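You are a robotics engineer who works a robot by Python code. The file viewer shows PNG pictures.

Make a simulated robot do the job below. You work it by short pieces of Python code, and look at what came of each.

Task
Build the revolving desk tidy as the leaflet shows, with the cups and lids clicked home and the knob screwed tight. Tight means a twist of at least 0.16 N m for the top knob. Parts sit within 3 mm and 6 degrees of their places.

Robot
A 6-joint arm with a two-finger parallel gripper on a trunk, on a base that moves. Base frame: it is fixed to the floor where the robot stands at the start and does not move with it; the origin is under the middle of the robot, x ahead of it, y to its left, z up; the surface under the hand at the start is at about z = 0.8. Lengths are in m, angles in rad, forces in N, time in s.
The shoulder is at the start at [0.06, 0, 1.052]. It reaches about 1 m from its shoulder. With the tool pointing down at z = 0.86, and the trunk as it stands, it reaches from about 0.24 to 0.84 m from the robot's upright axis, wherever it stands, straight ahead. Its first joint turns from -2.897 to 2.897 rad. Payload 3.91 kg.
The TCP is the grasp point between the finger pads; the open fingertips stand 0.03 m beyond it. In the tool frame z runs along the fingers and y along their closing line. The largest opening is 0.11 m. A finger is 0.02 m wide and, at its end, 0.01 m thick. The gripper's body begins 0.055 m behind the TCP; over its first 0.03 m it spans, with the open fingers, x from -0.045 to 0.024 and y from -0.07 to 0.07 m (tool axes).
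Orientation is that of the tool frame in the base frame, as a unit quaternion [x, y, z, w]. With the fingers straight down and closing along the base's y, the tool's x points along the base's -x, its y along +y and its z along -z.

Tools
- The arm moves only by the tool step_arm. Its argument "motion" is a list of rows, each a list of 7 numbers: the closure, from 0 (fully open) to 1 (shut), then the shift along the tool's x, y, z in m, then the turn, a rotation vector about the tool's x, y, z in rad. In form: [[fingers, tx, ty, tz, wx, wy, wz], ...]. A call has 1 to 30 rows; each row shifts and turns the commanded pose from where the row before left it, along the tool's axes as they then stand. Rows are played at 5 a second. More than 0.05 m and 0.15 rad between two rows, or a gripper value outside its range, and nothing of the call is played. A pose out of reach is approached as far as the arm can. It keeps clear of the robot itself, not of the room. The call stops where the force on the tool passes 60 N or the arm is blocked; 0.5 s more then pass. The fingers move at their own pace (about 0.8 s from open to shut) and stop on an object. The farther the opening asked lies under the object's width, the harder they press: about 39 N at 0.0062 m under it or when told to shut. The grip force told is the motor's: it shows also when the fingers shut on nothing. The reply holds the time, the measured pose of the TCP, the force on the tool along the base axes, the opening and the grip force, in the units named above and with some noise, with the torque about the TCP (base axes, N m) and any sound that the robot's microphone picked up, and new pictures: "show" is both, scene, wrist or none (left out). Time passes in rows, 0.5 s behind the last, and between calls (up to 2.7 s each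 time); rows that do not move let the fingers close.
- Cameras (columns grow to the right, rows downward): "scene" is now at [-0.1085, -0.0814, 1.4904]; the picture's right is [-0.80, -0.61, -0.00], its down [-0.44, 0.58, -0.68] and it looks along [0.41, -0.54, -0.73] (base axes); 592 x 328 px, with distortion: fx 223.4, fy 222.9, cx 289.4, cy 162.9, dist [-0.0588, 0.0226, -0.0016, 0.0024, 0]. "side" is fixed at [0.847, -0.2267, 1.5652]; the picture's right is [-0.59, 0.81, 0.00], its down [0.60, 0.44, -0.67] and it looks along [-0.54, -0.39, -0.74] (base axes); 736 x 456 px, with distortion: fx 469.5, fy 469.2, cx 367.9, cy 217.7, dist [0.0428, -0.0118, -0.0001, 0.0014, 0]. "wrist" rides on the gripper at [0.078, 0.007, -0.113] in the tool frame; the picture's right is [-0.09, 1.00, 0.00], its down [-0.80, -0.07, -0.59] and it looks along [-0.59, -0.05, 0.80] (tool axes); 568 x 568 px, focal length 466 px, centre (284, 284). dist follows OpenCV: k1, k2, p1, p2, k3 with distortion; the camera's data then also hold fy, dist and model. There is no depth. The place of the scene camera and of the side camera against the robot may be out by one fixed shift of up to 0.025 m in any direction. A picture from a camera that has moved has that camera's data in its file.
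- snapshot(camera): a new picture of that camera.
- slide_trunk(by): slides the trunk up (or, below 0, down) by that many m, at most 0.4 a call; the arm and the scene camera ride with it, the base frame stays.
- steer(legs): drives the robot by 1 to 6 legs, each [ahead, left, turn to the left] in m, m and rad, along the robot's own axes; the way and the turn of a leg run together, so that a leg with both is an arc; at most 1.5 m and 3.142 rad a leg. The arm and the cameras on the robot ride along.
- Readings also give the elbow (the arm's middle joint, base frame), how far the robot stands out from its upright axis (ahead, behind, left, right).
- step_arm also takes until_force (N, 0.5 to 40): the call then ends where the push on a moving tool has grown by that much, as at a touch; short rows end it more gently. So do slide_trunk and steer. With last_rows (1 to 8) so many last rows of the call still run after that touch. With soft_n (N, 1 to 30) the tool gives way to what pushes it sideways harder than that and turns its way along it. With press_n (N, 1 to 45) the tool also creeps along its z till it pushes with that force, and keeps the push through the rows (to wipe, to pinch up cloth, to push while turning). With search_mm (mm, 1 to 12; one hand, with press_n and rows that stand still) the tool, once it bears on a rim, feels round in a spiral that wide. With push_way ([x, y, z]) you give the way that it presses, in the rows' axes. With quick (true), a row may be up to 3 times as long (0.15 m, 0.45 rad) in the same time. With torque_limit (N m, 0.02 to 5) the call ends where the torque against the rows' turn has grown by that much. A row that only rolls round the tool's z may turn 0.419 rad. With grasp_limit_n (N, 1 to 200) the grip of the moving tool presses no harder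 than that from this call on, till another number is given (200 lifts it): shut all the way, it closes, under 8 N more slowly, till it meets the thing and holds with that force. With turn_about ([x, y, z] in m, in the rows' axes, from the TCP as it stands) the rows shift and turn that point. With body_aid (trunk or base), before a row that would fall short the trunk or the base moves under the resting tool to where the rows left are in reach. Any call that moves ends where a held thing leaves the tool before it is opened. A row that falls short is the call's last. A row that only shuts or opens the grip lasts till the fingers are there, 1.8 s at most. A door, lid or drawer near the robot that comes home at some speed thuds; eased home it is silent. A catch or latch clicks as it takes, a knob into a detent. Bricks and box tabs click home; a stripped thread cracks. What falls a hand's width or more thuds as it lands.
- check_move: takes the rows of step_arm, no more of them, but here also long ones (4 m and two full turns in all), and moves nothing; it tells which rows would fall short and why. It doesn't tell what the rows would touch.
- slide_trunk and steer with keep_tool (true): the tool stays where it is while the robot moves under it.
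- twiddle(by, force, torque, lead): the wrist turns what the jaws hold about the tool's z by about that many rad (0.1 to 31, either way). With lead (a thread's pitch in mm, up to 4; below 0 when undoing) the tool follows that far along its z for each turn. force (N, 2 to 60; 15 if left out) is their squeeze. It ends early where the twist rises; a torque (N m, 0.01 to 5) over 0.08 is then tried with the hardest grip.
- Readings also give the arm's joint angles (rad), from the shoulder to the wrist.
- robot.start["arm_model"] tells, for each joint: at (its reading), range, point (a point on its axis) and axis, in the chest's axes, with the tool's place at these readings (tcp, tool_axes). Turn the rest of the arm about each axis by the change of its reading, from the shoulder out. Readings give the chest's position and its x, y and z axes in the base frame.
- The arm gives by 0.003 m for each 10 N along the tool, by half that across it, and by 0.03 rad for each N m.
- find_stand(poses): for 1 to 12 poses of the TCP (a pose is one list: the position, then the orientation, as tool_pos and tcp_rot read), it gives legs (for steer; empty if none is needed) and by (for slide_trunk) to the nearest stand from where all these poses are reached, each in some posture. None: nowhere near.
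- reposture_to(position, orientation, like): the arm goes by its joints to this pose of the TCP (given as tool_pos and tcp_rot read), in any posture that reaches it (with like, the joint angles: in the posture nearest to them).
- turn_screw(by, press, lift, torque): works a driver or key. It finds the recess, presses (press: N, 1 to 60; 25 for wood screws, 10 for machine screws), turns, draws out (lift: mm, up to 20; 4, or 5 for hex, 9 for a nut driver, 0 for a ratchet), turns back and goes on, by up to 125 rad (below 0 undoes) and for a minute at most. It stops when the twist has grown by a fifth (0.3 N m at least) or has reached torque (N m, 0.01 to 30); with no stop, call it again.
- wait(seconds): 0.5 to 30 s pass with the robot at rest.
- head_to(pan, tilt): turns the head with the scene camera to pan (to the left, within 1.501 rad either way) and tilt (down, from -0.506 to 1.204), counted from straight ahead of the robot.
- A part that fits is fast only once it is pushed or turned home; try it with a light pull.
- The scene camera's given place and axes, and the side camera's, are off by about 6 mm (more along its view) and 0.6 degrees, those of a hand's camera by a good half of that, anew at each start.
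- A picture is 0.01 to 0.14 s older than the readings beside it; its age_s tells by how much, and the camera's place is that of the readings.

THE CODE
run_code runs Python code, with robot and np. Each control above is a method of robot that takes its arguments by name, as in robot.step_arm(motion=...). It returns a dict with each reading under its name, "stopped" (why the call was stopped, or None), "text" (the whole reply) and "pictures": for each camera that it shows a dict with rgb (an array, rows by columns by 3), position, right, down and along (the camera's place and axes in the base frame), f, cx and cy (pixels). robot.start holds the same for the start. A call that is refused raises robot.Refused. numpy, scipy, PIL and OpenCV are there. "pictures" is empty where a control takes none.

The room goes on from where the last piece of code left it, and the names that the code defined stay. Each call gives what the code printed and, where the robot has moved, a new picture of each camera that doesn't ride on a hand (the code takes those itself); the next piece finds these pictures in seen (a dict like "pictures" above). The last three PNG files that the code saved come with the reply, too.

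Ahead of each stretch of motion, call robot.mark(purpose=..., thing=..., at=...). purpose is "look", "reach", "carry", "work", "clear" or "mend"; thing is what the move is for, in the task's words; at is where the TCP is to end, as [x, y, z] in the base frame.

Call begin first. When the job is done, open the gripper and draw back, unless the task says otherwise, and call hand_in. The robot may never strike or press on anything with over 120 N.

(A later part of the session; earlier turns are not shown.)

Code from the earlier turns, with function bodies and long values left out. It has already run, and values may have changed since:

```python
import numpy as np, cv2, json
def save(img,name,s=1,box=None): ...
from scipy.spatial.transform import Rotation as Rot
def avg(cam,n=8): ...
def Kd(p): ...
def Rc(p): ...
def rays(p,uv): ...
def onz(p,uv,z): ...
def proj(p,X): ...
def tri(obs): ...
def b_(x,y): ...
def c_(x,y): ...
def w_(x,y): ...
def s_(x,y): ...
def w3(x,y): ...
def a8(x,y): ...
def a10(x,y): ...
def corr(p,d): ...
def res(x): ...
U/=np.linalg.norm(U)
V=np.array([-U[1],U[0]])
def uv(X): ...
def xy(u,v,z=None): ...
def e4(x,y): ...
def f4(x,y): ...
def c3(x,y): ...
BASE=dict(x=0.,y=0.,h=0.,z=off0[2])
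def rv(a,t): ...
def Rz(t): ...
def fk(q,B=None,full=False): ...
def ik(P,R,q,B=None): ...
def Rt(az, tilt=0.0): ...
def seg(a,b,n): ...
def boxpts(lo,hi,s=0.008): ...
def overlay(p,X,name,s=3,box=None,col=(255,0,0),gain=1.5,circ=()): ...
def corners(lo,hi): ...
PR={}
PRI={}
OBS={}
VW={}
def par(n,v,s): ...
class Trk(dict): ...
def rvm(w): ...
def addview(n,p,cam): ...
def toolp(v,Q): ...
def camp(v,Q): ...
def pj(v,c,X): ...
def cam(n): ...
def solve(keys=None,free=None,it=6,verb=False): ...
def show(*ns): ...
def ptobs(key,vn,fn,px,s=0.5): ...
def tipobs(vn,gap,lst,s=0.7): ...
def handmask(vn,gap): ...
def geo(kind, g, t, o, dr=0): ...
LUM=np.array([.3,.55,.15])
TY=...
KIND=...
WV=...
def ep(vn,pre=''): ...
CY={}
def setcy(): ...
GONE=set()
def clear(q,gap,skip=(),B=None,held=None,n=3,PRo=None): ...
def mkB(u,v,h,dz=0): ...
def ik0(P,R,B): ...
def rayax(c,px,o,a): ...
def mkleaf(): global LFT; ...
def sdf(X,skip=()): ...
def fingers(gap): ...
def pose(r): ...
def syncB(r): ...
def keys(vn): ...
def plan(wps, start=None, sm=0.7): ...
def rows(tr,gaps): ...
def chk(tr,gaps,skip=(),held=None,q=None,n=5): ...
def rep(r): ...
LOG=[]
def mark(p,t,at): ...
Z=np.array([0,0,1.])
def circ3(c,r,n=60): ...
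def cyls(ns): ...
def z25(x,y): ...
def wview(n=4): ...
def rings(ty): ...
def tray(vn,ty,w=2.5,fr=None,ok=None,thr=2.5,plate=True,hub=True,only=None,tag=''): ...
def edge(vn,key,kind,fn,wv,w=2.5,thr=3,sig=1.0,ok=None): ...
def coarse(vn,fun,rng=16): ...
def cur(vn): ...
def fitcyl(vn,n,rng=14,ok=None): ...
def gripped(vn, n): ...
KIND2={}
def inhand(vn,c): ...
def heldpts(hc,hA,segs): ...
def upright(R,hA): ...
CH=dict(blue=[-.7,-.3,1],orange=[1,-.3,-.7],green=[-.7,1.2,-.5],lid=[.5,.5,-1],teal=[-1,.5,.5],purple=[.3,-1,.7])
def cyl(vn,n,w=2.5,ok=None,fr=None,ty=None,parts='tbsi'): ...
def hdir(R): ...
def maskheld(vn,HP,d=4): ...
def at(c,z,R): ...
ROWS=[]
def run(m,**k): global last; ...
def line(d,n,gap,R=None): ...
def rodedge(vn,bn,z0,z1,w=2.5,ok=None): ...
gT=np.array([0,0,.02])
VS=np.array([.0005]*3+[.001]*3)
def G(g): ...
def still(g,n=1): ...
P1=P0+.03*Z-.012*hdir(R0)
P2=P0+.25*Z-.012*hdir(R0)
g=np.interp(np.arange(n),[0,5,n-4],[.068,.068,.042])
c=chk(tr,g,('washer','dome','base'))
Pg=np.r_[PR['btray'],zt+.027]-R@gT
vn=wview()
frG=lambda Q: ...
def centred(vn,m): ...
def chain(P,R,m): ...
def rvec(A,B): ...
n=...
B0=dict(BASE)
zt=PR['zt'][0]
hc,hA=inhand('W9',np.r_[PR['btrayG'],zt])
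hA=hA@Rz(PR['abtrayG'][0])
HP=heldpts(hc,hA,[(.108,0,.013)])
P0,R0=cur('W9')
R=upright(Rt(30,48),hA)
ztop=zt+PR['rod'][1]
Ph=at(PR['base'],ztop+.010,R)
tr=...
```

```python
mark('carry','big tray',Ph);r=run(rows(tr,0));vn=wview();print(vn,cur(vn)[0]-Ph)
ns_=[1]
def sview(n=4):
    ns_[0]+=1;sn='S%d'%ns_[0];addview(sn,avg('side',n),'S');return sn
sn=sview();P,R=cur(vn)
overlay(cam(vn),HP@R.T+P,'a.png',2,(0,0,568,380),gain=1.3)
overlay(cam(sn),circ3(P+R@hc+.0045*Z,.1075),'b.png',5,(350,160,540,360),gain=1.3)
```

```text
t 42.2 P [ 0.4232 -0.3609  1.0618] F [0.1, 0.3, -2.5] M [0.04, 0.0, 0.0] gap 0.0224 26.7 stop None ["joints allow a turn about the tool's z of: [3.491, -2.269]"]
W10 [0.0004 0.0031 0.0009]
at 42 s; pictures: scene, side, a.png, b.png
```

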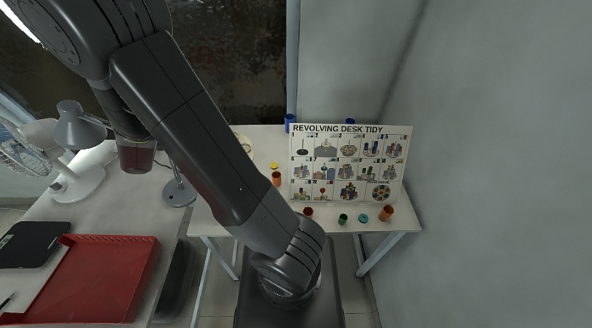

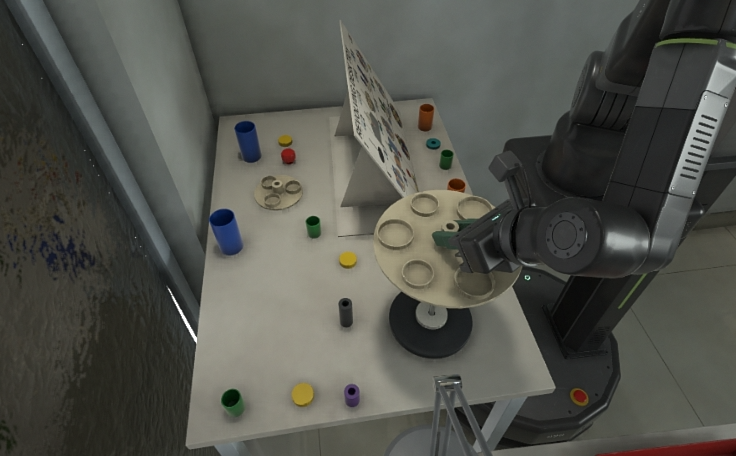

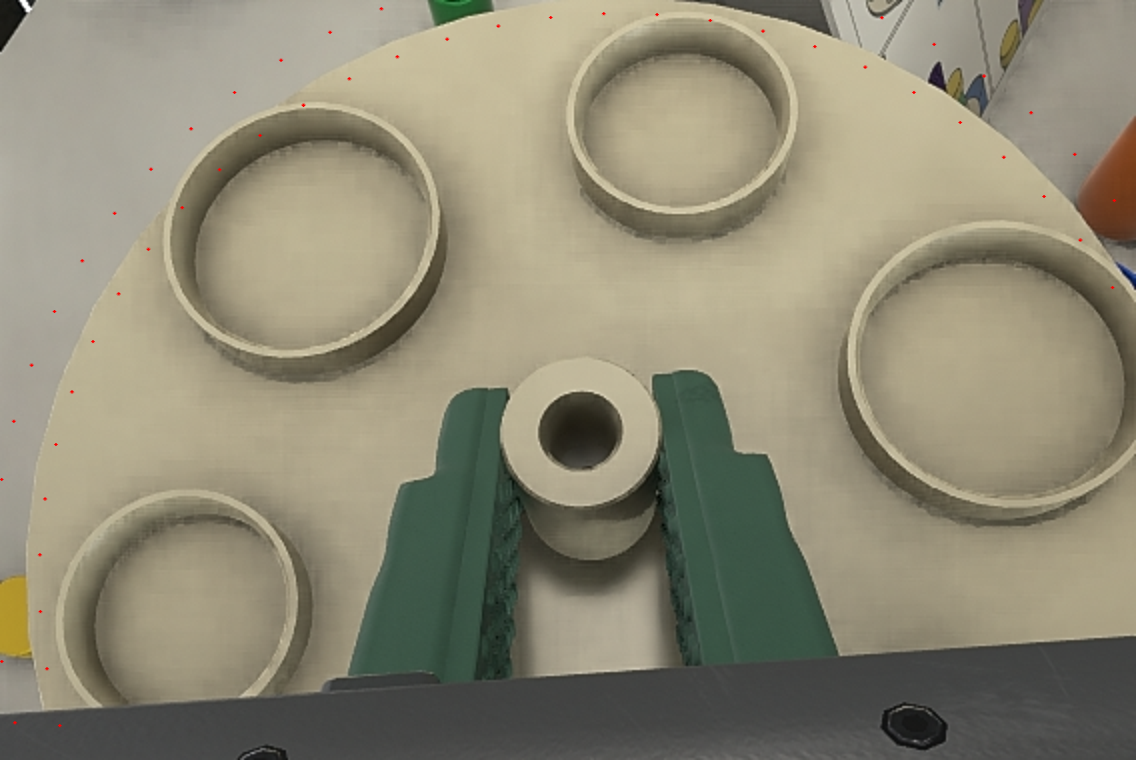

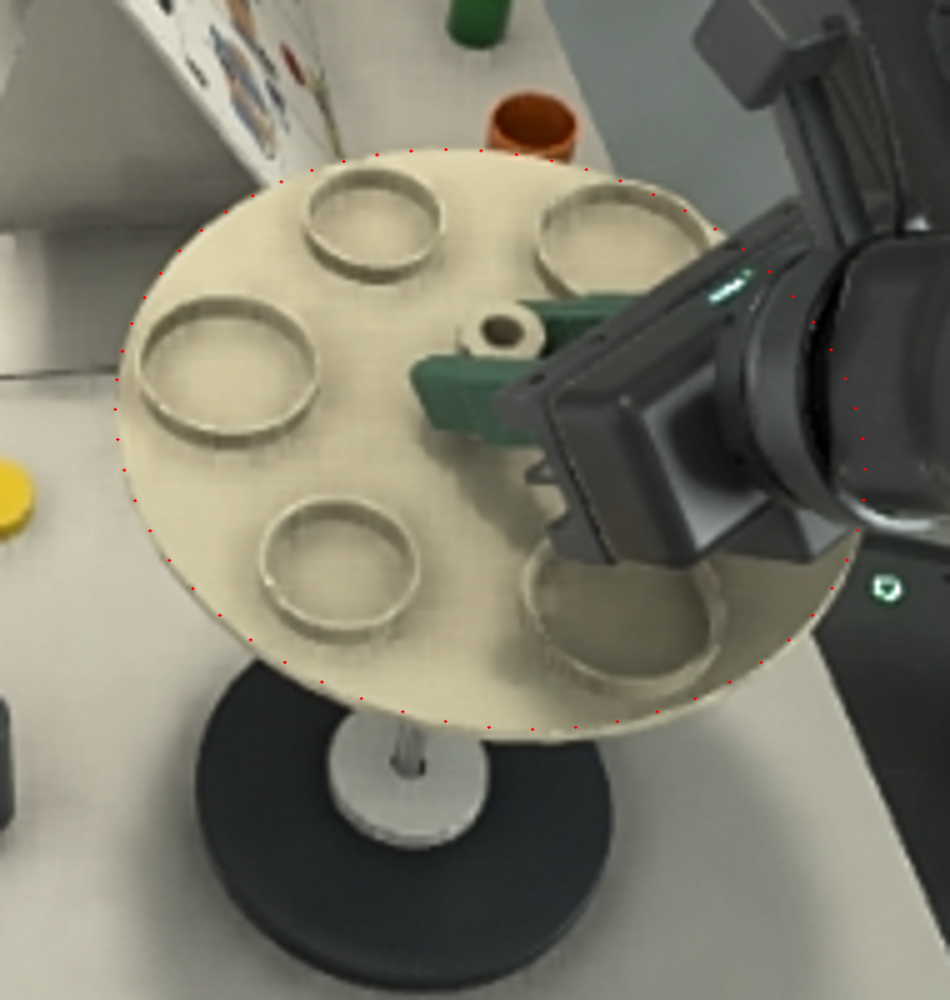

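```python
def heldfr(vn,name,hc,hA,s=(.001,.00015,.001,.004,.02,.004)):
    par(name,np.zeros(6),np.array(s));v=VW[vn];hc=hc.copy();hA=hA.copy()
    def fr(Q):
        P,R=toolp(v,Q);h=Q[name];return P+R@(hc+h[:3]),R@rvm(h[3:])@hA
    return fr
fr=heldfr('W10','h10',hc,hA,(.001,.0003,.001,.01,.02,.01))
tray('W10','btray',2.5,fr);solve(keys('W10'),['h10']);show('h10')
maskheld('W10',heldpts(hc,hA,[(.1075,0,.0046)]),2)
for n in('lid2','gr3','or2'): cyl('W10',n,3)
okS=lambda p,X:~((p[:,0]>449)&(p[:,0]-449>(240-p[:,1])*1.35)&(p[:,1]<275))
def Cf(fr,h,r):
    def f(Q): c,A=fr(Q);return (c+A[:,2]*h,r,0,A)
    return f
edge(sn,'btray.pf','far',Cf(fr,.0045,.1075),[1,.3,-1.1],2,1.5,sig=2,ok=okS)
edge(sn,'btray.hi','all',Cf(fr,.0399,.0062),-LUM,2)
edge(sn,'btray.pb','near',Cf(fr,0,.1075),[1,.3,-1.1],2,1.5,sig=2,ok=okS)
for i,(a,rn) in enumerate(rings('btray')):
    def f(Q,a=a,rn=rn): c,A=fr(Q);D=Q['dbtray'];return (c+A@[D[2]*np.cos(a),D[2]*np.sin(a),D[3]],Q[rn][0],0,A)
    def f2(Q,a=a,rn=rn): c,A=fr(Q);D=Q['dbtray'];return (c+A@[D[2]*np.cos(a),D[2]*np.sin(a),D[3]],Q[rn][1],0,A)
    edge(sn,'btray.ri%d'%i,'all',f,-LUM,1.5,ok=okS);edge(sn,'btray.ro%d'%i,'all',f2,LUM,1.5,ok=okS)
bs=[k for k in PR if k[:2] in('bS','bW','bC')]
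for ks in(keys('W10'),keys('W10')+keys(sn)):
    solve(ks,['h10','vW10']+[b for b in bs if b.startswith('bSbtray')],verb=True);c,A=fr(PR);print((c-np.r_[PR['base'],ztop])*1000,A[:,2]);show('vW10')
print((VW['W10']['rd'][0]-cur('W10')[0])*1000)
overlay(VW[sn]['p'],ep(sn),'b.png',5,(350,160,540,360),gain=1.3)
```

```text
h10 [ 0.02 -0.   -0.05 -1.17 -0.55  0.21] +- [0.03 0.02 0.06 0.61 0.61 0.38]
rms 0.21682140906525932 1041
[ 0.2995  3.219  10.9299] [0.0035 0.0015 1.    ]
vW10 [-0.    0.14 -0.11  0.19  0.05  0.21] +- [0.42 0.34 0.48 0.92 0.95 0.8 ]
rms 0.22056172988890116 1456
[ 0.3028  3.7154 10.9909] [0.0035 0.0024 1.    ]
vW10 [-0.    0.66 -0.05 -0.46 -0.03  0.22] +- [0.28 0.17 0.35 0.83 0.89 0.7 ]
[-1.4108 -0.5158 -1.5166]
at 42 s; pictures: b.png
```

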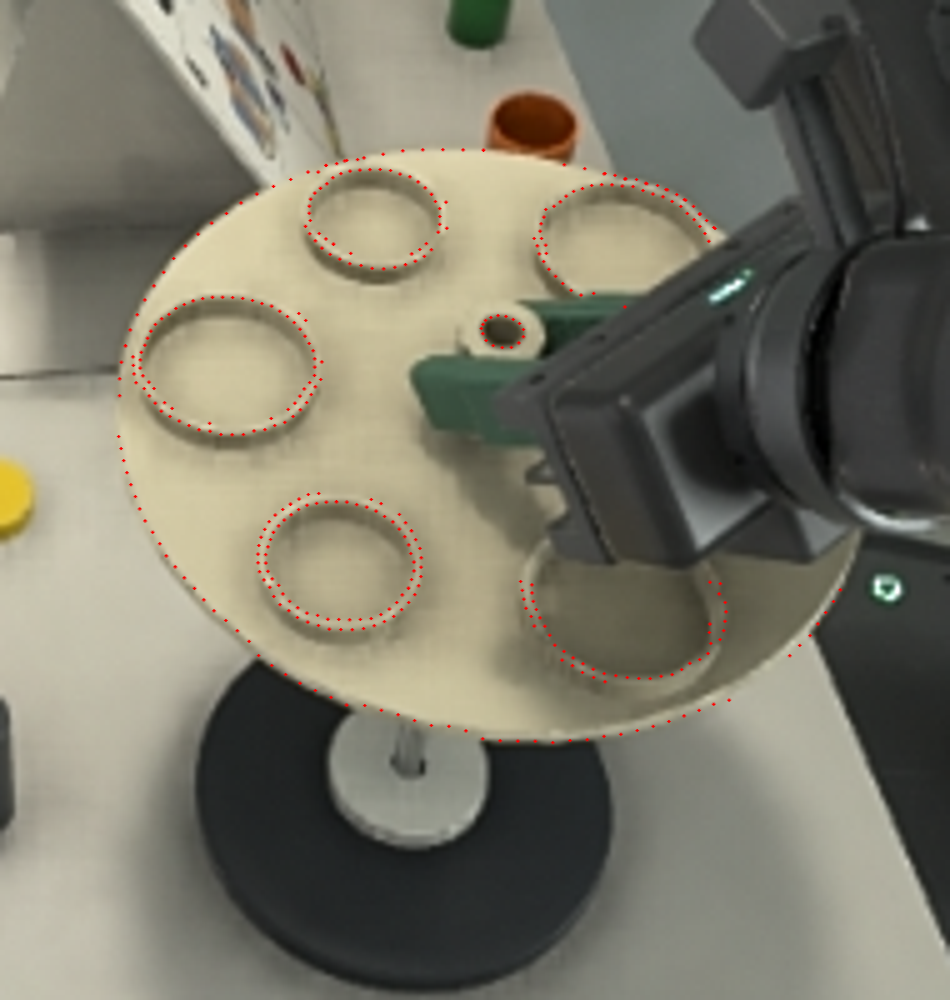

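```python
P0,R0=cur('W10');c,A=fr(PR);d=np.r_[PR['base']-c[:2],0]+[-.0003,.0002,0]
tr=plan([(P0+d-.005*Z,R0,.02),(P0+d-.026*Z,R0,.018),(P0+d-.053*Z,R0,.025)],(P0,R0),sm=.2)
mark('carry','big tray',tr[-1][0]);r=run(rows(tr,0),until_force=4);vn=wview();print(vn,cur(vn)[0]-tr[-1][0])
save(np.clip(VW[vn]['p']['rgb']*1.3,0,255),'a.png',7,(225,160,355,290))
```

```text
t 45.3 P [ 0.4238 -0.3651  1.0095] F [0.8, 0.3, -2.6] M [0.06, -0.02, 0.02] gap 0.0224 27.0 stop None ["joints allow a turn about the tool's z of: [3.491, -2.443]"]
W11 [0.0018 0.0001 0.0012]
at 45 s; pictures: scene, side, a.png
```

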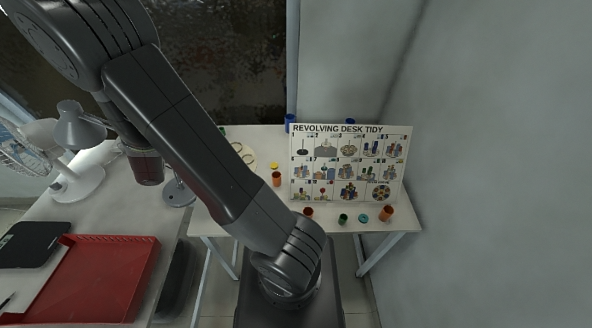

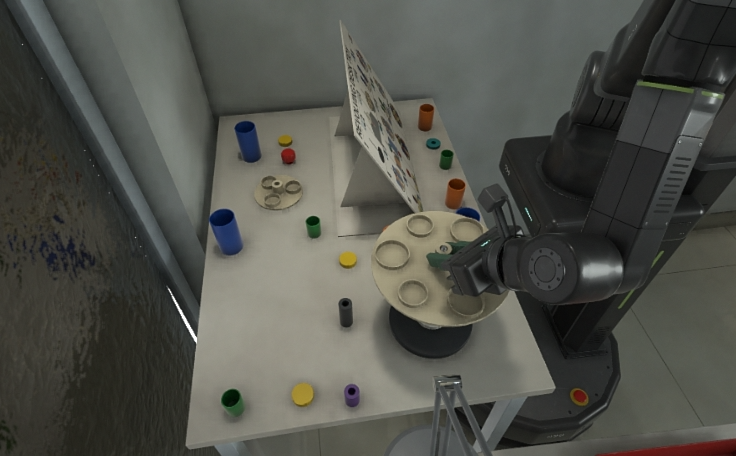

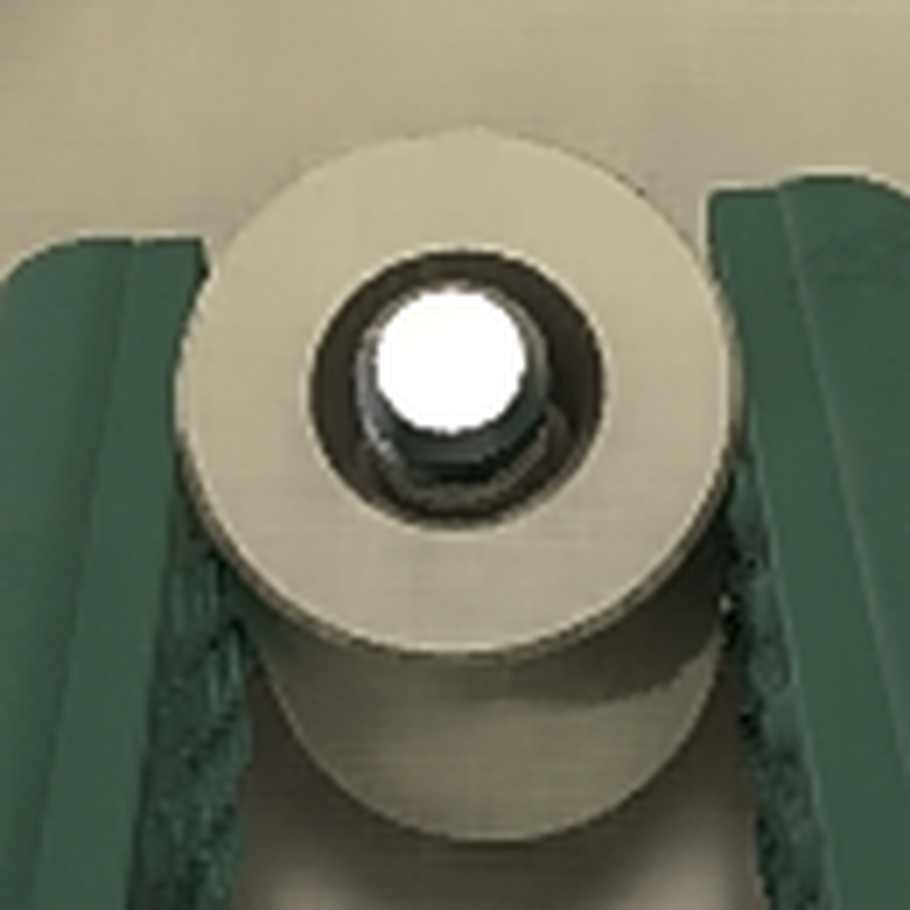

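```python
P0,R0=cur('W11');h=(P0+R0@hc)[2]-zt;print(h)
tr=plan([(P0-(h-.036)*Z,R0,.09)],(P0,R0),sm=.4);chk(tr,.0224,('base','dome','washer','rod'),HP)
mark('carry','big tray',P0-(h-.0265)*Z);r=run(rows(tr,0))
if np.hypot(*r['ft_force'][:2])<4 and not r['stopped']:
    r=run(line(-.018*Z,7,0),until_force=4)
vn=wview();P,R=cur(vn);print(vn,(P+R@hc-np.r_[PR['base'],zt])*1000)
save(np.clip(VW[vn]['p']['rgb']*1.3,0,255),'a.png',2,(0,0,568,380))
```

```text
0.1727643674920346
rows 10 ikerr 0.0000 maxdq 0.04 minq6 0.98 q [-1.06  1.07  1.84 -0.9   0.98 -0.25] [(23, 'cam-rod', 8), (31, 'held-dark', 7), (35, 'held-table', 9), (37, 'body-rod', 3), (46, 'held-or1', 7)]
t 47.6 P [ 0.4223 -0.3633  0.8713] F [2.0, -0.3, -2.1] M [-0.02, -0.08, 0.02] gap 0.0224 26.7 stop None ["joints allow a turn about the tool's z of: [3.142, -2.618]"]
t 49.1 P [ 0.4223 -0.363   0.8645] F [0.8, -0.3, -2.3] M [0.03, -0.1, 0.01] gap 0.0224 26.2 stop stopped in row 5: the force on the tool changed by as much as was asked; the commanded pose now lies on the row's line, as far along as the tool got ["joints allow a turn about the tool's z of: [3.142, -2.793]", "stopped in row 5: the force on the tool changed by as much as was asked; the commanded pose now lies on the row's line, as far along as the tool got"]
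W12 [-0.9319  1.3445 27.0479]
at 49 s; pictures: scene, side, a.png
```

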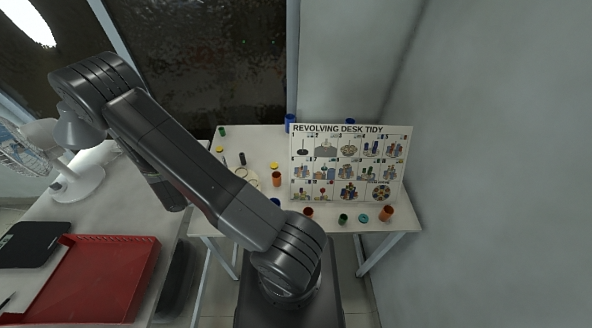

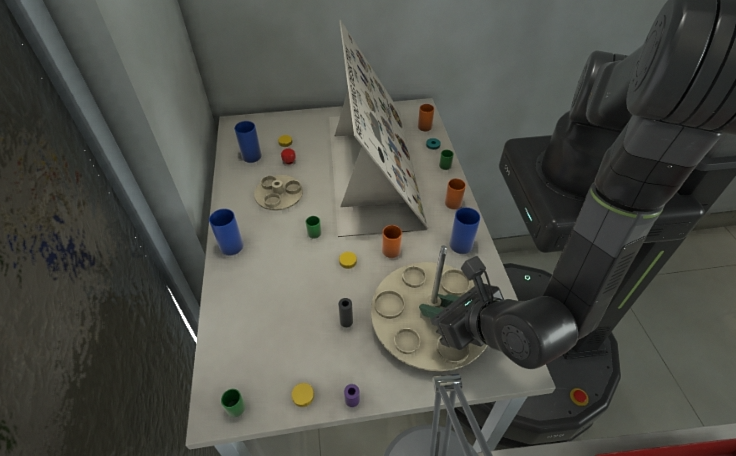

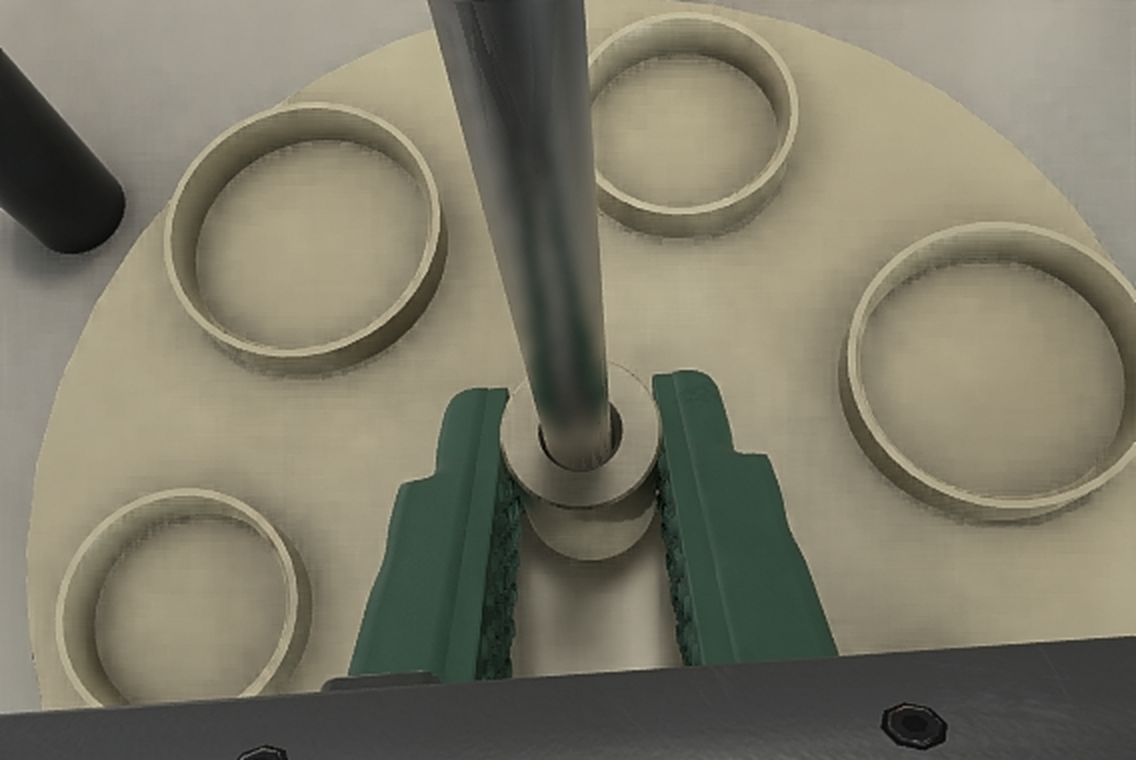

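```python
vn='W12';VW[vn]['occ']={'rod':CY['rod']}
fr=heldfr(vn,'h12',hc,hA,(.001,.0003,.001,.01,.02,.01));tray(vn,'btray',2.5,fr)
par('base3',PR['base'],.0006);fitcyl(vn,'dark',8);coarse(vn,lambda:rodedge(vn,'base3',.075,.15,4),8)
solve(keys(vn),['h12','v'+vn,'base3'],verb=True);show('h12','v'+vn,'base3');c,A=fr(PR);print((c-np.r_[PR['base'],zt])*1000,A[:,2])
aU=np.arctan2(U[1],U[0])
TB=dict(c=np.r_[c[:2],zt+.0268],A=Rz(np.arctan2(A[1,0],A[0,0])))
def ringpos(T,i,ty='btray'):
    a=rings(ty)[i][0];D=PR['d'+ty];return T['c']+T['A']@[D[2]*np.cos(a),D[2]*np.sin(a),D[1]]
def ringaz(T,i,ty='btray'):
    d=(ringpos(T,i,ty)-T['c'])[:2];return np.degrees(np.arctan2(d@V,d@U))
print([round(ringaz(TB,i)) for i in range(6)])
CY['btray']=(PR['base'].copy(),.108,zt+.027,zt+.040);CY['btray.h']=(PR['base'].copy(),.012,zt+.027,zt+.067)
P0,R0=cur(vn);R=Rt(-15);Pg=np.r_[PR['blue1'],zt+PR['dblue'][1]]
tr=plan([(P0-.06*R0[:,2]+.01*Z,R0,.15),(xy(.15,.05,.98),Rt(15,22)),(Pg+.085*Z,R),(Pg+.03*Z,R,.15),(Pg,R,.08)],(P0,R0));n=len(tr)-1
g=np.interp(np.arange(n),[0,3,n-6],[.042,.042,.07]);chk(tr,g,n=8);print(robot.check_move(motion=rows(tr,g))['text'])
```

```text
rms 0.20033764380046037 1008
h12 [-0.02 -0.01 -0.05 -2.58 -0.88  1.56] +- [0.03 0.02 0.06 0.66 0.66 0.39]
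vW12 [ 0.18 -0.71  0.28 -0.22 -0.22 -0.11] +- [0.2  0.29 0.37 0.95 0.79 0.93]
base3 [ 419.89 -378.81] +- [0.22 0.36]
[-0.7294  0.6692 27.349 ] [0.002  0.0028 1.    ]
[-168, -108, -48, 12, 72, 132]
rows 18 ikerr 0.0000 maxdq 0.15 minq6 0.06 q [-0.5   0.76  2.32 -0.    0.06 -0.83] [(1, 'fing-btray', 0), (7, 'fing-btray.h', 0), (11, 'fing-blue1', 14), (14, 'fing-rod', 0), (14, 'fing-washer', 0), (24, 'cam-rod', 0), (24, 'fing-dome', 0), (30, 'fing-base', 0)]
every row is in reach
at 49 s; pictures: scene, side
```

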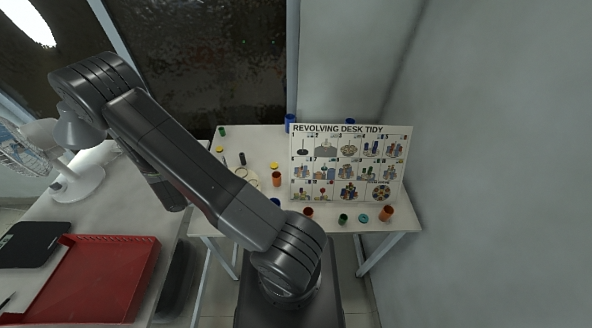

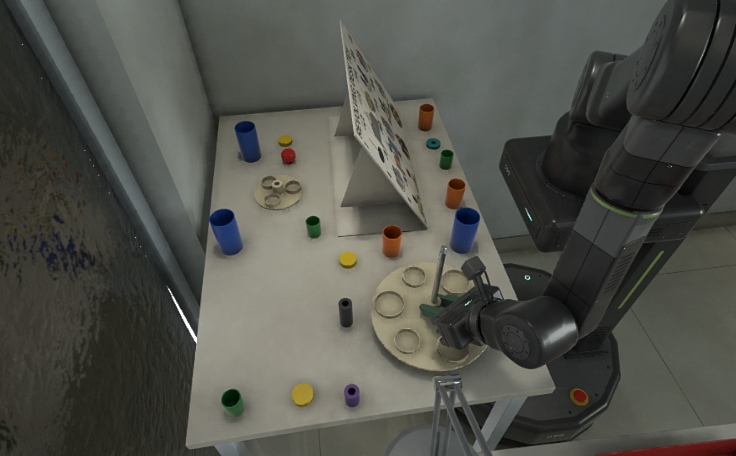

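```python
mark('clear','big tray',P0);run(still(.042))
mark('reach','blue cup',Pg);r=run(rows(tr,g)+still(.07)+still(0),grasp_limit_n=200)
def aftergrip(n,others=()):
    global hc,hA,HP,vg
    vn=wview();vg=vn;m=gripped(vn,n);ty=KIND[n];GONE.add(n);CY.pop(n,None)
    print(vn,'shift',fitcyl(vn,m,14));solve(keys(vn),[m]);cyl(vn,m,2)
    solve(keys(vn),[m,'v'+vn],verb=True);print('moved',(PR[m]-PR[n])*1000)
    hc,hA=inhand(vn,np.r_[PR[m],PR['zt'][0]]);D=PR['d'+ty];HP=heldpts(hc,hA,[(D[0],0,D[1])]);print('hc',hc*1000,hA[:,2])
    overlay(VW[vn]['p'],ep(vn),'a.png',2,(0,0,568,380),gain=1.4)
aftergrip('blue1')
```

```text
t 50.1 P [ 0.4222 -0.3645  0.8636] F [0.0, -0.3, -1.1] M [0.0, -0.01, 0.04] gap 0.0424 0.1 stop None ['mean force: [0.76, -0.19, -0.83]', "joints allow a turn about the tool's z of: [3.142, -2.793]"]
t 55.8 P [ 0.2295 -0.4173  0.8859] F [-0.6, 0.4, 2.1] M [0.02, 0.06, 0.03] gap 0.0468 39.2 stop None ['mean force: [0.19, 0.09, 0.2]', "joints allow a turn about the tool's z of: [4.014, -2.443]"]
W13 shift [1.  3.5]
rms 0.33709735208351765 164
moved [ 1.3096 -0.033 ]
hc [-0.5945 -0.0134 87.8838] [-0.001   0.0008 -1.    ]
at 56 s; pictures: scene, side, a.png
```

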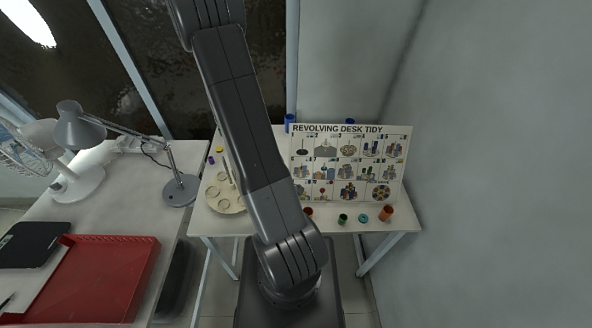

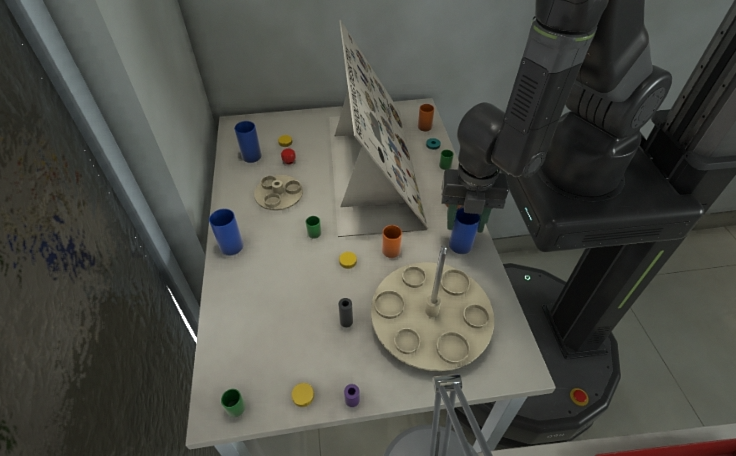

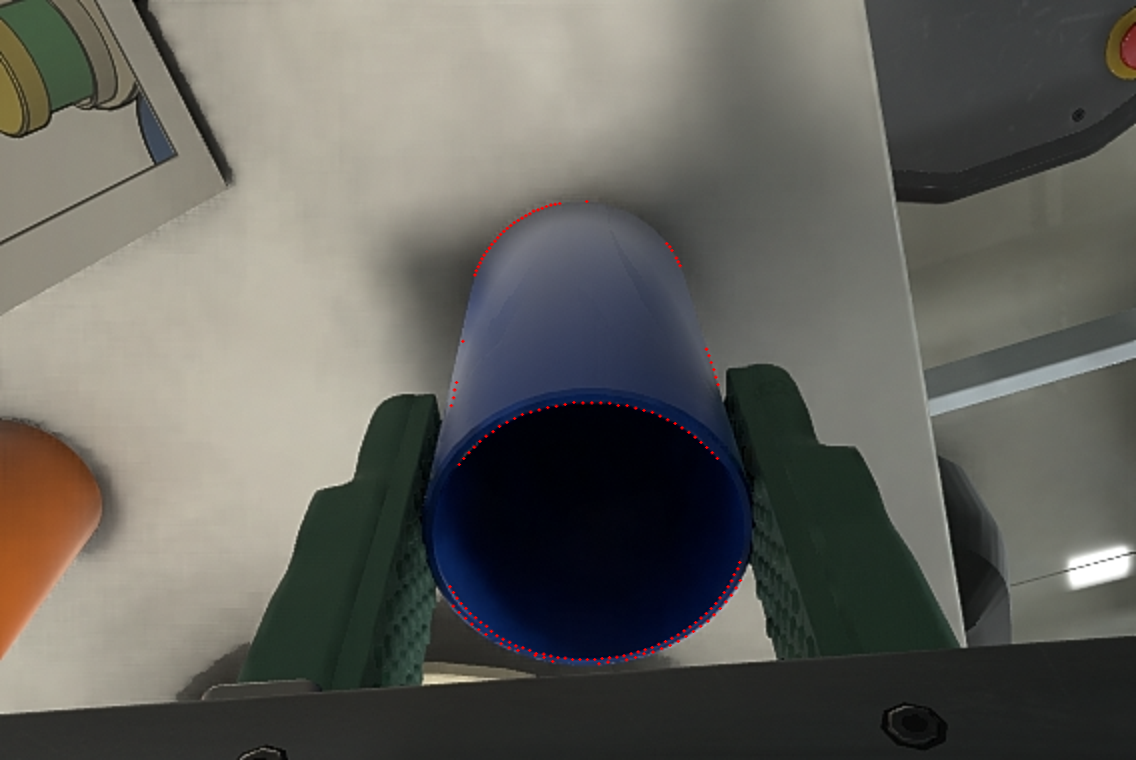

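```python
OWN=dict(blue=[0,-.3,-.7],orange=[-.7,-.3,0],green=[-.2,-.8,0])
def cyl(vn,n,w=2.5,ok=None,fr=None,ty=None,parts='tbsi'):
    ty=ty or KIND.get(n) or KIND2[n];D='d'+ty;wv=WV[ty];isW=VW[vn]['cam']=='W';held=isW and n[-1] in 'GH'
    fr=fr or (lambda Q:(np.r_[Q[n],Q['zt'][0]],np.eye(3)))
    def C(hf,ri):
        def f(Q): c,A=fr(Q);return (c+A[:,2]*hf*Q[D][1],Q[D][ri],Q[D][1],A)
        return f
    if 't' in parts: edge(vn,n+'.top','all' if ty=='washer' else 'far',C(1,0),wv,w,ok=ok)
    if ty!='washer':
        c2=isW and ty in CH
        if 'b' in parts: edge(vn,n+'.bot','near',C(0,0),CH[ty] if c2 else wv,w,ok=ok,sig=3 if c2 else 1.5)
        if 's' in parts: edge(vn,n+'.side','side',C(0,0),wv,w,ok=ok,sig=1.5)
    if TY[ty][2]>0 and 'i' in parts:
        if held and ty in OWN: edge(vn,n+'.in','near',C(1,2),OWN[ty],w,ok=ok)
        else: edge(vn,n+'.in','all',C(1,2),-LUM,w,ok=ok)
    if ty in('lid','teal') and isW and 't' in parts: edge(vn,n+'.crease','near',C(1,0),LUM,w,ok=ok,sig=2)
def trayS(sn,ty,fr,w=1.5,ok=None,only=None,plate=True):
    tray(sn,ty,w,fr,ok=ok,hub=False,plate=plate)
    for i,(a,rn) in enumerate(rings(ty)):
        if only is not None and i not in only: continue
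        for j,nm,sg in((0,'ri',-1),(1,'ro',1)):
            def f(Q,a=a,rn=rn,j=j): c,A=fr(Q);D=Q['d'+ty];return (c+A@[D[2]*np.cos(a),D[2]*np.sin(a),D[3]],Q[rn][j],0,A)
            edge(sn,'%s.%s%d'%(ty,nm,i),'all',f,sg*LUM,w,ok=ok)
def trayfr(name,T,s=(.0007,.0007,.0004,.006,.006,.03)):
    par(name,np.zeros(6),np.array(s));c,A=T['c'].copy(),T['A'].copy()
    return lambda Q:(c+Q[name][:3],rvm(Q[name][3:])@A)
cyl('W13','blue1G',2);fitcyl('W13','or1',8);ptobs('lfBL','W13',lambda Q:Q['lfBL'],(113.5,91.5),3)
sn=sview();VW[sn]['occ']={'rod':CY['rod']};fr=trayfr('T'+sn,TB);print(coarse(sn,lambda:trayS(sn,'btray',fr),3));solve(keys(sn),['T'+sn]);trayS(sn,'btray',fr)
solve(verb=True);show('T'+sn,'mW','zt','dblue','vW13');zt=PR['zt'][0]
TB=dict(zip('cA',fr(PR)))
hc,hA=inhand('W13',np.r_[PR['blue1G'],zt]);HP=heldpts(hc,hA,[(.0235,0,.09)]);print(hc)
P0,R0=cur('W13');R=upright(Rt(-30),hA);tg=ringpos(TB,2);Ph=tg+.020*Z-R@hc
tr=plan([(P0+.075*Z,R0,.15),(Ph+.025*Z,R,.18),(Ph,R,.06)],(P0,R0));c=chk(tr,.047,('table',),HP)
if c>8:
    mark('carry','blue cup',Ph);r=run(rows(tr,0));vn=wview();print(vn,cur(vn)[0]-Ph)
    maskheld(vn,HP,3);VW[vn]['occ']={k:CY[k] for k in('rod','btray.h')};VW[vn]['occ']['hub']=VW[vn]['occ'].pop('btray.h')
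    print(coarse(vn,lambda:tray(vn,'btray',2,fr,hub=False),8));solve(keys(vn)+keys(sn),['v'+vn,'T'+sn]);tray(vn,'btray',2,fr,hub=False);solve(keys(vn)+keys(sn),['v'+vn,'T'+sn],verb=True)
    TB=dict(zip('cA',fr(PR)));P,R=cur(vn);print('off',(P+R@hc-ringpos(TB,2))*1000,R@hA[:,2],TB['A'][:,2]);show('v'+vn)
    overlay(VW[vn]['p'],ep(vn),'a.png',2.5,(0,0,568,380),gain=1.4)
```

```text
[ 0.  -0.5]
rms 0.23221587813644057 11463
TS3 [ 0.26 -0.06  0.17 -3.62  3.42 -0.52] +- [0.4  0.29 0.38 4.14 3.82 2.62]
mW [-2.92 -3.68  1.91 -3.26  1.    3.77] +- [0.29 0.1  0.47 0.63 0.58 0.68]
zt [798.5] +- [0.41]
dblue [23.51 89.27 21.9 ] +- [0.11 0.36 0.11]
vW13 [-0.27 -0.25  0.02 -0.17 -0.04 -0.15] +- [0.42 0.32 0.38 0.94 0.96 0.98]
[-0.0007 -0.0001  0.0883]
rows 12 ikerr 0.0000 maxdq 0.12 minq6 0.08 q [-0.74  0.61  2.07  0.    0.45 -0.34] [(12, 'held-btray', 11), (23, 'body-rod', 9), (35, 'held-washer', 11), (36, 'held-dome', 11), (41, 'held-base', 11)]
t 58.7 P [ 0.342  -0.3744  0.9368] F [-0.5, -0.7, -0.2] M [-0.01, 0.01, 0.02] gap 0.0468 39.2 stop None ["joints allow a turn about the tool's z of: [3.316, -2.618]"]
W14 [ 0.0001 -0.0007 -0.0012]
[0. 1.]
rms 0.25500260841169964 938
off [-0.4705 -0.3638 19.3888] [-0.0022 -0.0006  1.    ] [ 0.0033 -0.0001  1.    ]
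vW14 [-0.68  0.23  0.53 -0.16  0.13 -0.14] +- [0.22 0.18 0.31 0.96 0.96 0.91]
at 59 s; pictures: scene, side, a.png
```

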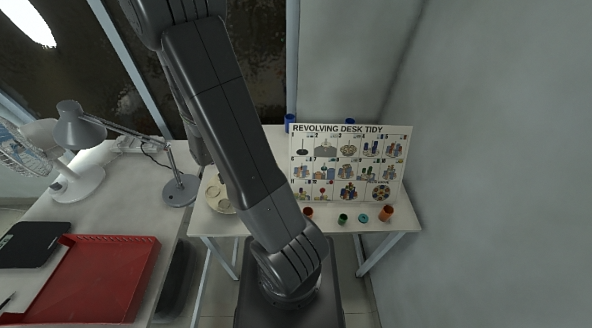

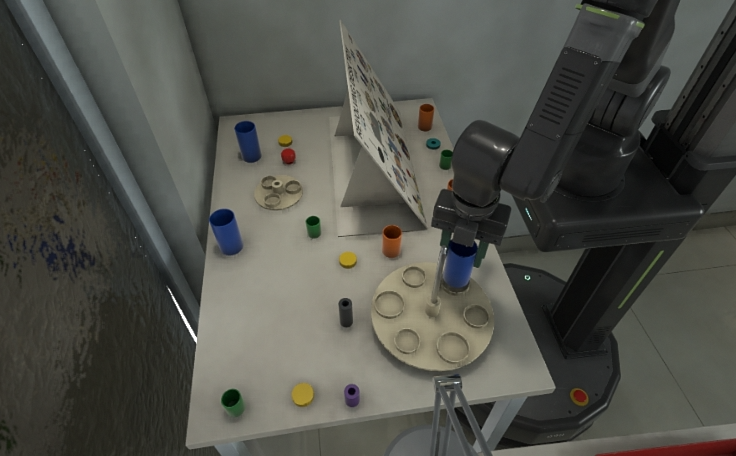

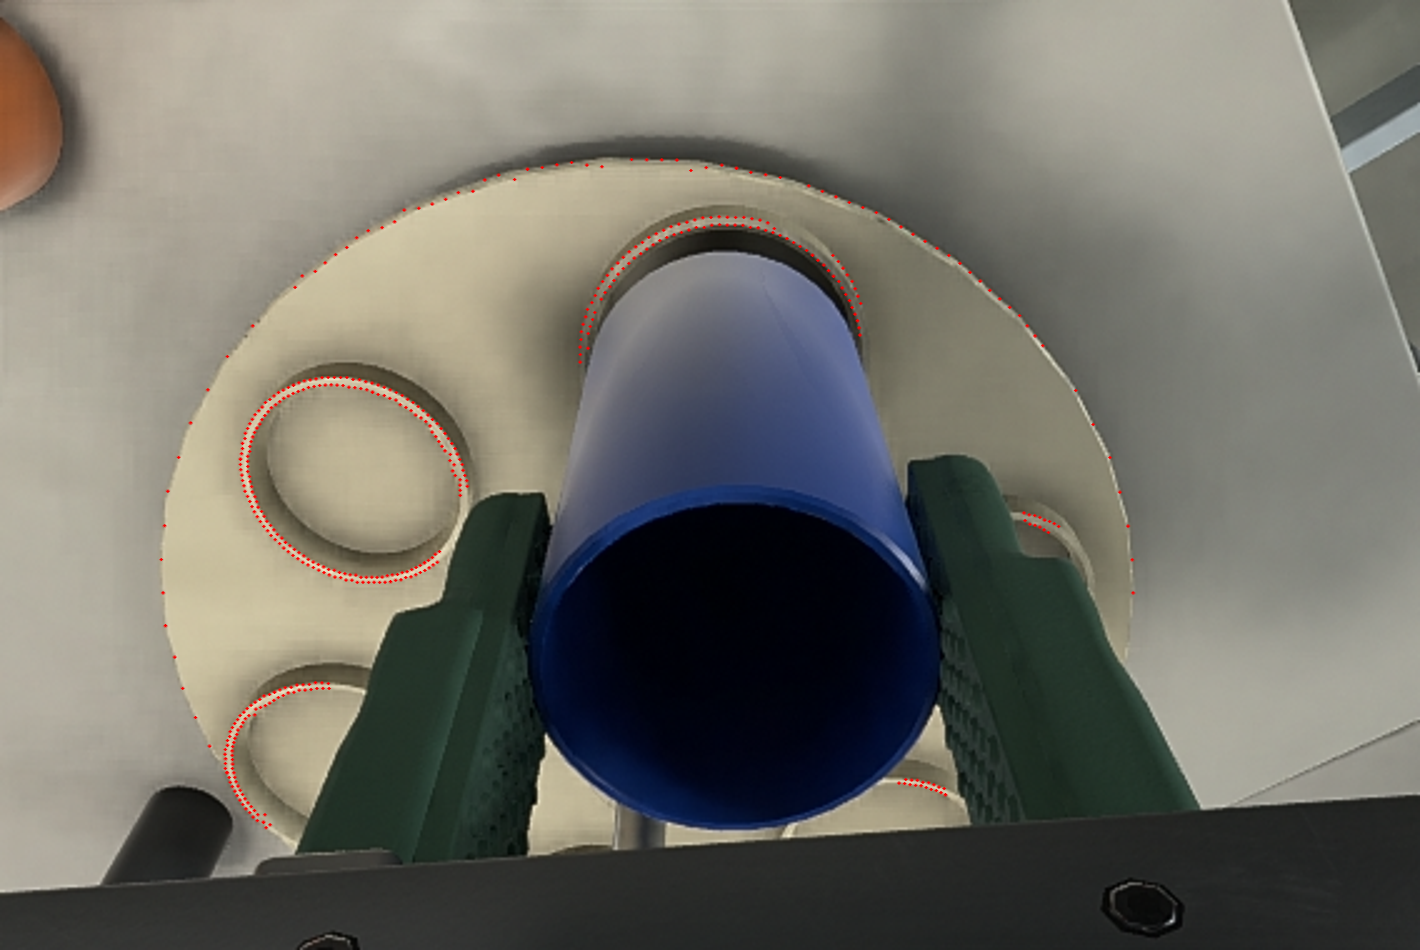

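```python
P0,R0=cur(vn);tg=ringpos(TB,2);d=tg-(P0+R0@hc)
mark('work','blue cup',P0+d)
r=run(line([d[0],d[1],-.009],2,0,R0)+line((d[2]+.009-.008)*Z,9,0,R0),until_force=12)
vn=wview();P,R=cur(vn);print(vn,(P+R@hc-tg)*1000)
save(np.clip(VW[vn]['p']['rgb']*1.4,0,255),'a.png',2,(0,0,568,380))
```

```text
t 61.4 P [ 0.3423 -0.374   0.9175] F [-1.2, -0.2, 2.4] M [0.04, -0.06, 0.01] gap 0.0468 38.8 stop stopped in row 11: the force on the tool changed by as much as was asked; the commanded pose now lies on the row's line, as far along as the tool got ["joints allow a turn about the tool's z of: [3.316, -2.618]", 'heard: snap', "stopped in row 11: the force on the tool changed by as much as was asked; the commanded pose now lies on the row's line, as far along as the tool got"]
W15 [-0.167   2.0478 -0.1646]
at 61 s; pictures: scene, side, a.png
```

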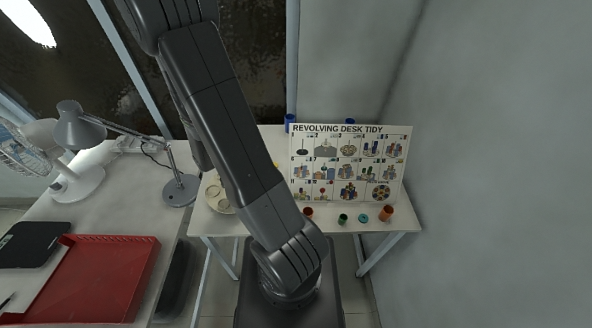

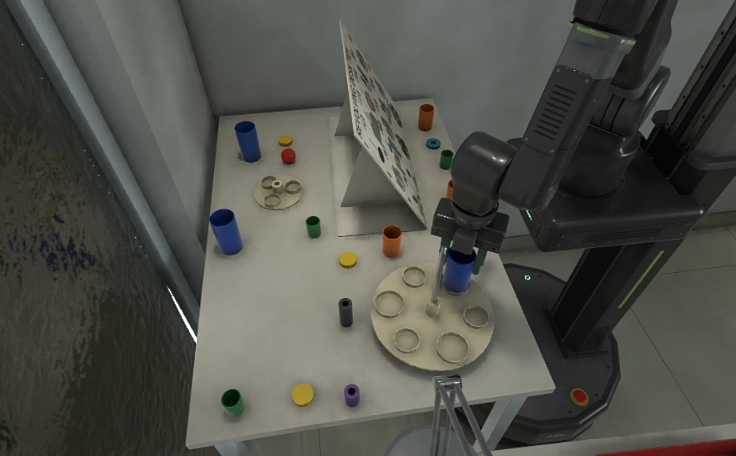

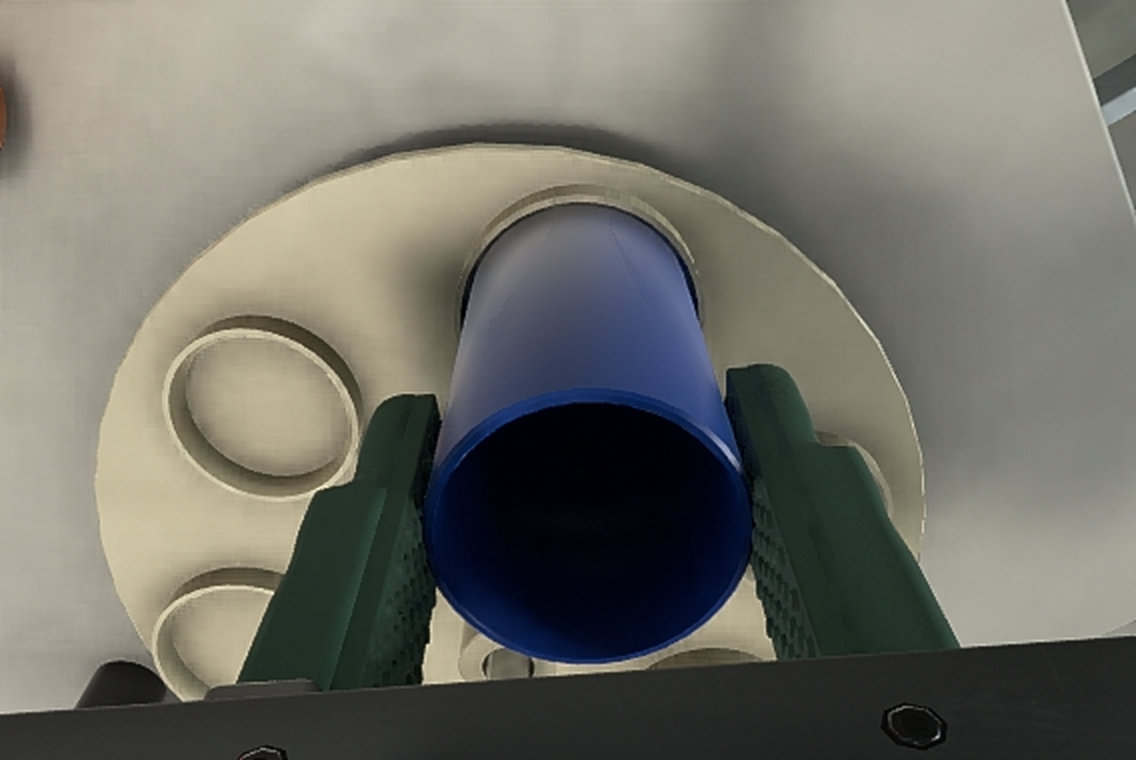

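```python
def trayrel(vn,T,ty='btray',rng=8,occ=None):
    # pose of the tray seen from this wrist picture
    if 'mask0' not in VW[vn]: maskheld(vn,HP,3)
    VW[vn]['occ']={k.replace('.','_'):v for k,v in CY.items() if k in(occ or OCC)}
    fr=trayfr('T'+vn,T,(.002,.002,.004,.02,.02,.05));coarse(vn,lambda:tray(vn,ty,2,fr,hub=False),rng);solve(keys(vn),['T'+vn]);tray(vn,ty,1.8,fr,hub=False);solve(keys(vn),['T'+vn])
    return dict(zip('cA',fr(PR)))
OCC=['rod','btray.h']
def seatrep(vn,i,T,ty='btray'):
    T2=trayrel(vn,T,ty);P,R=cur(vn);d=(P+R@hc-ringpos(T2,i,ty))*1000;print(vn,'cup-ring',d.round(2),'ring dz',round((ringpos(T2,i,ty)-ringpos(T,i,ty))[2]*1000,2),'tray axis',T2['A'][:,2]);return d,T2
d1,T1=seatrep('W15',2,TB)
P0,R0=cur('W15');mark('work','blue cup',P0+.004*Z)
r=run(line(.004*Z,2,0,R0));vn=wview();d2,T2=seatrep(vn,2,TB)
overlay(VW[vn]['p'],ep(vn),'a.png',2,(0,0,568,380),gain=1.4)
```

```text
W15 cup-ring [0.08 0.04 0.99] ring dz -1.16 tray axis [-0.0084  0.0058  0.9999]
t 62.1 P [ 0.3439 -0.3732  0.9204] F [1.4, -0.6, -3.3] M [-0.03, 0.02, -0.02] gap 0.0468 39.1 stop None ["joints allow a turn about the tool's z of: [3.316, -2.618]"]
W16 cup-ring [ 0.13 -0.03  0.73] ring dz 1.51 tray axis [0.0074 0.0051 1.    ]
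at 62 s; pictures: scene, side, a.png
```

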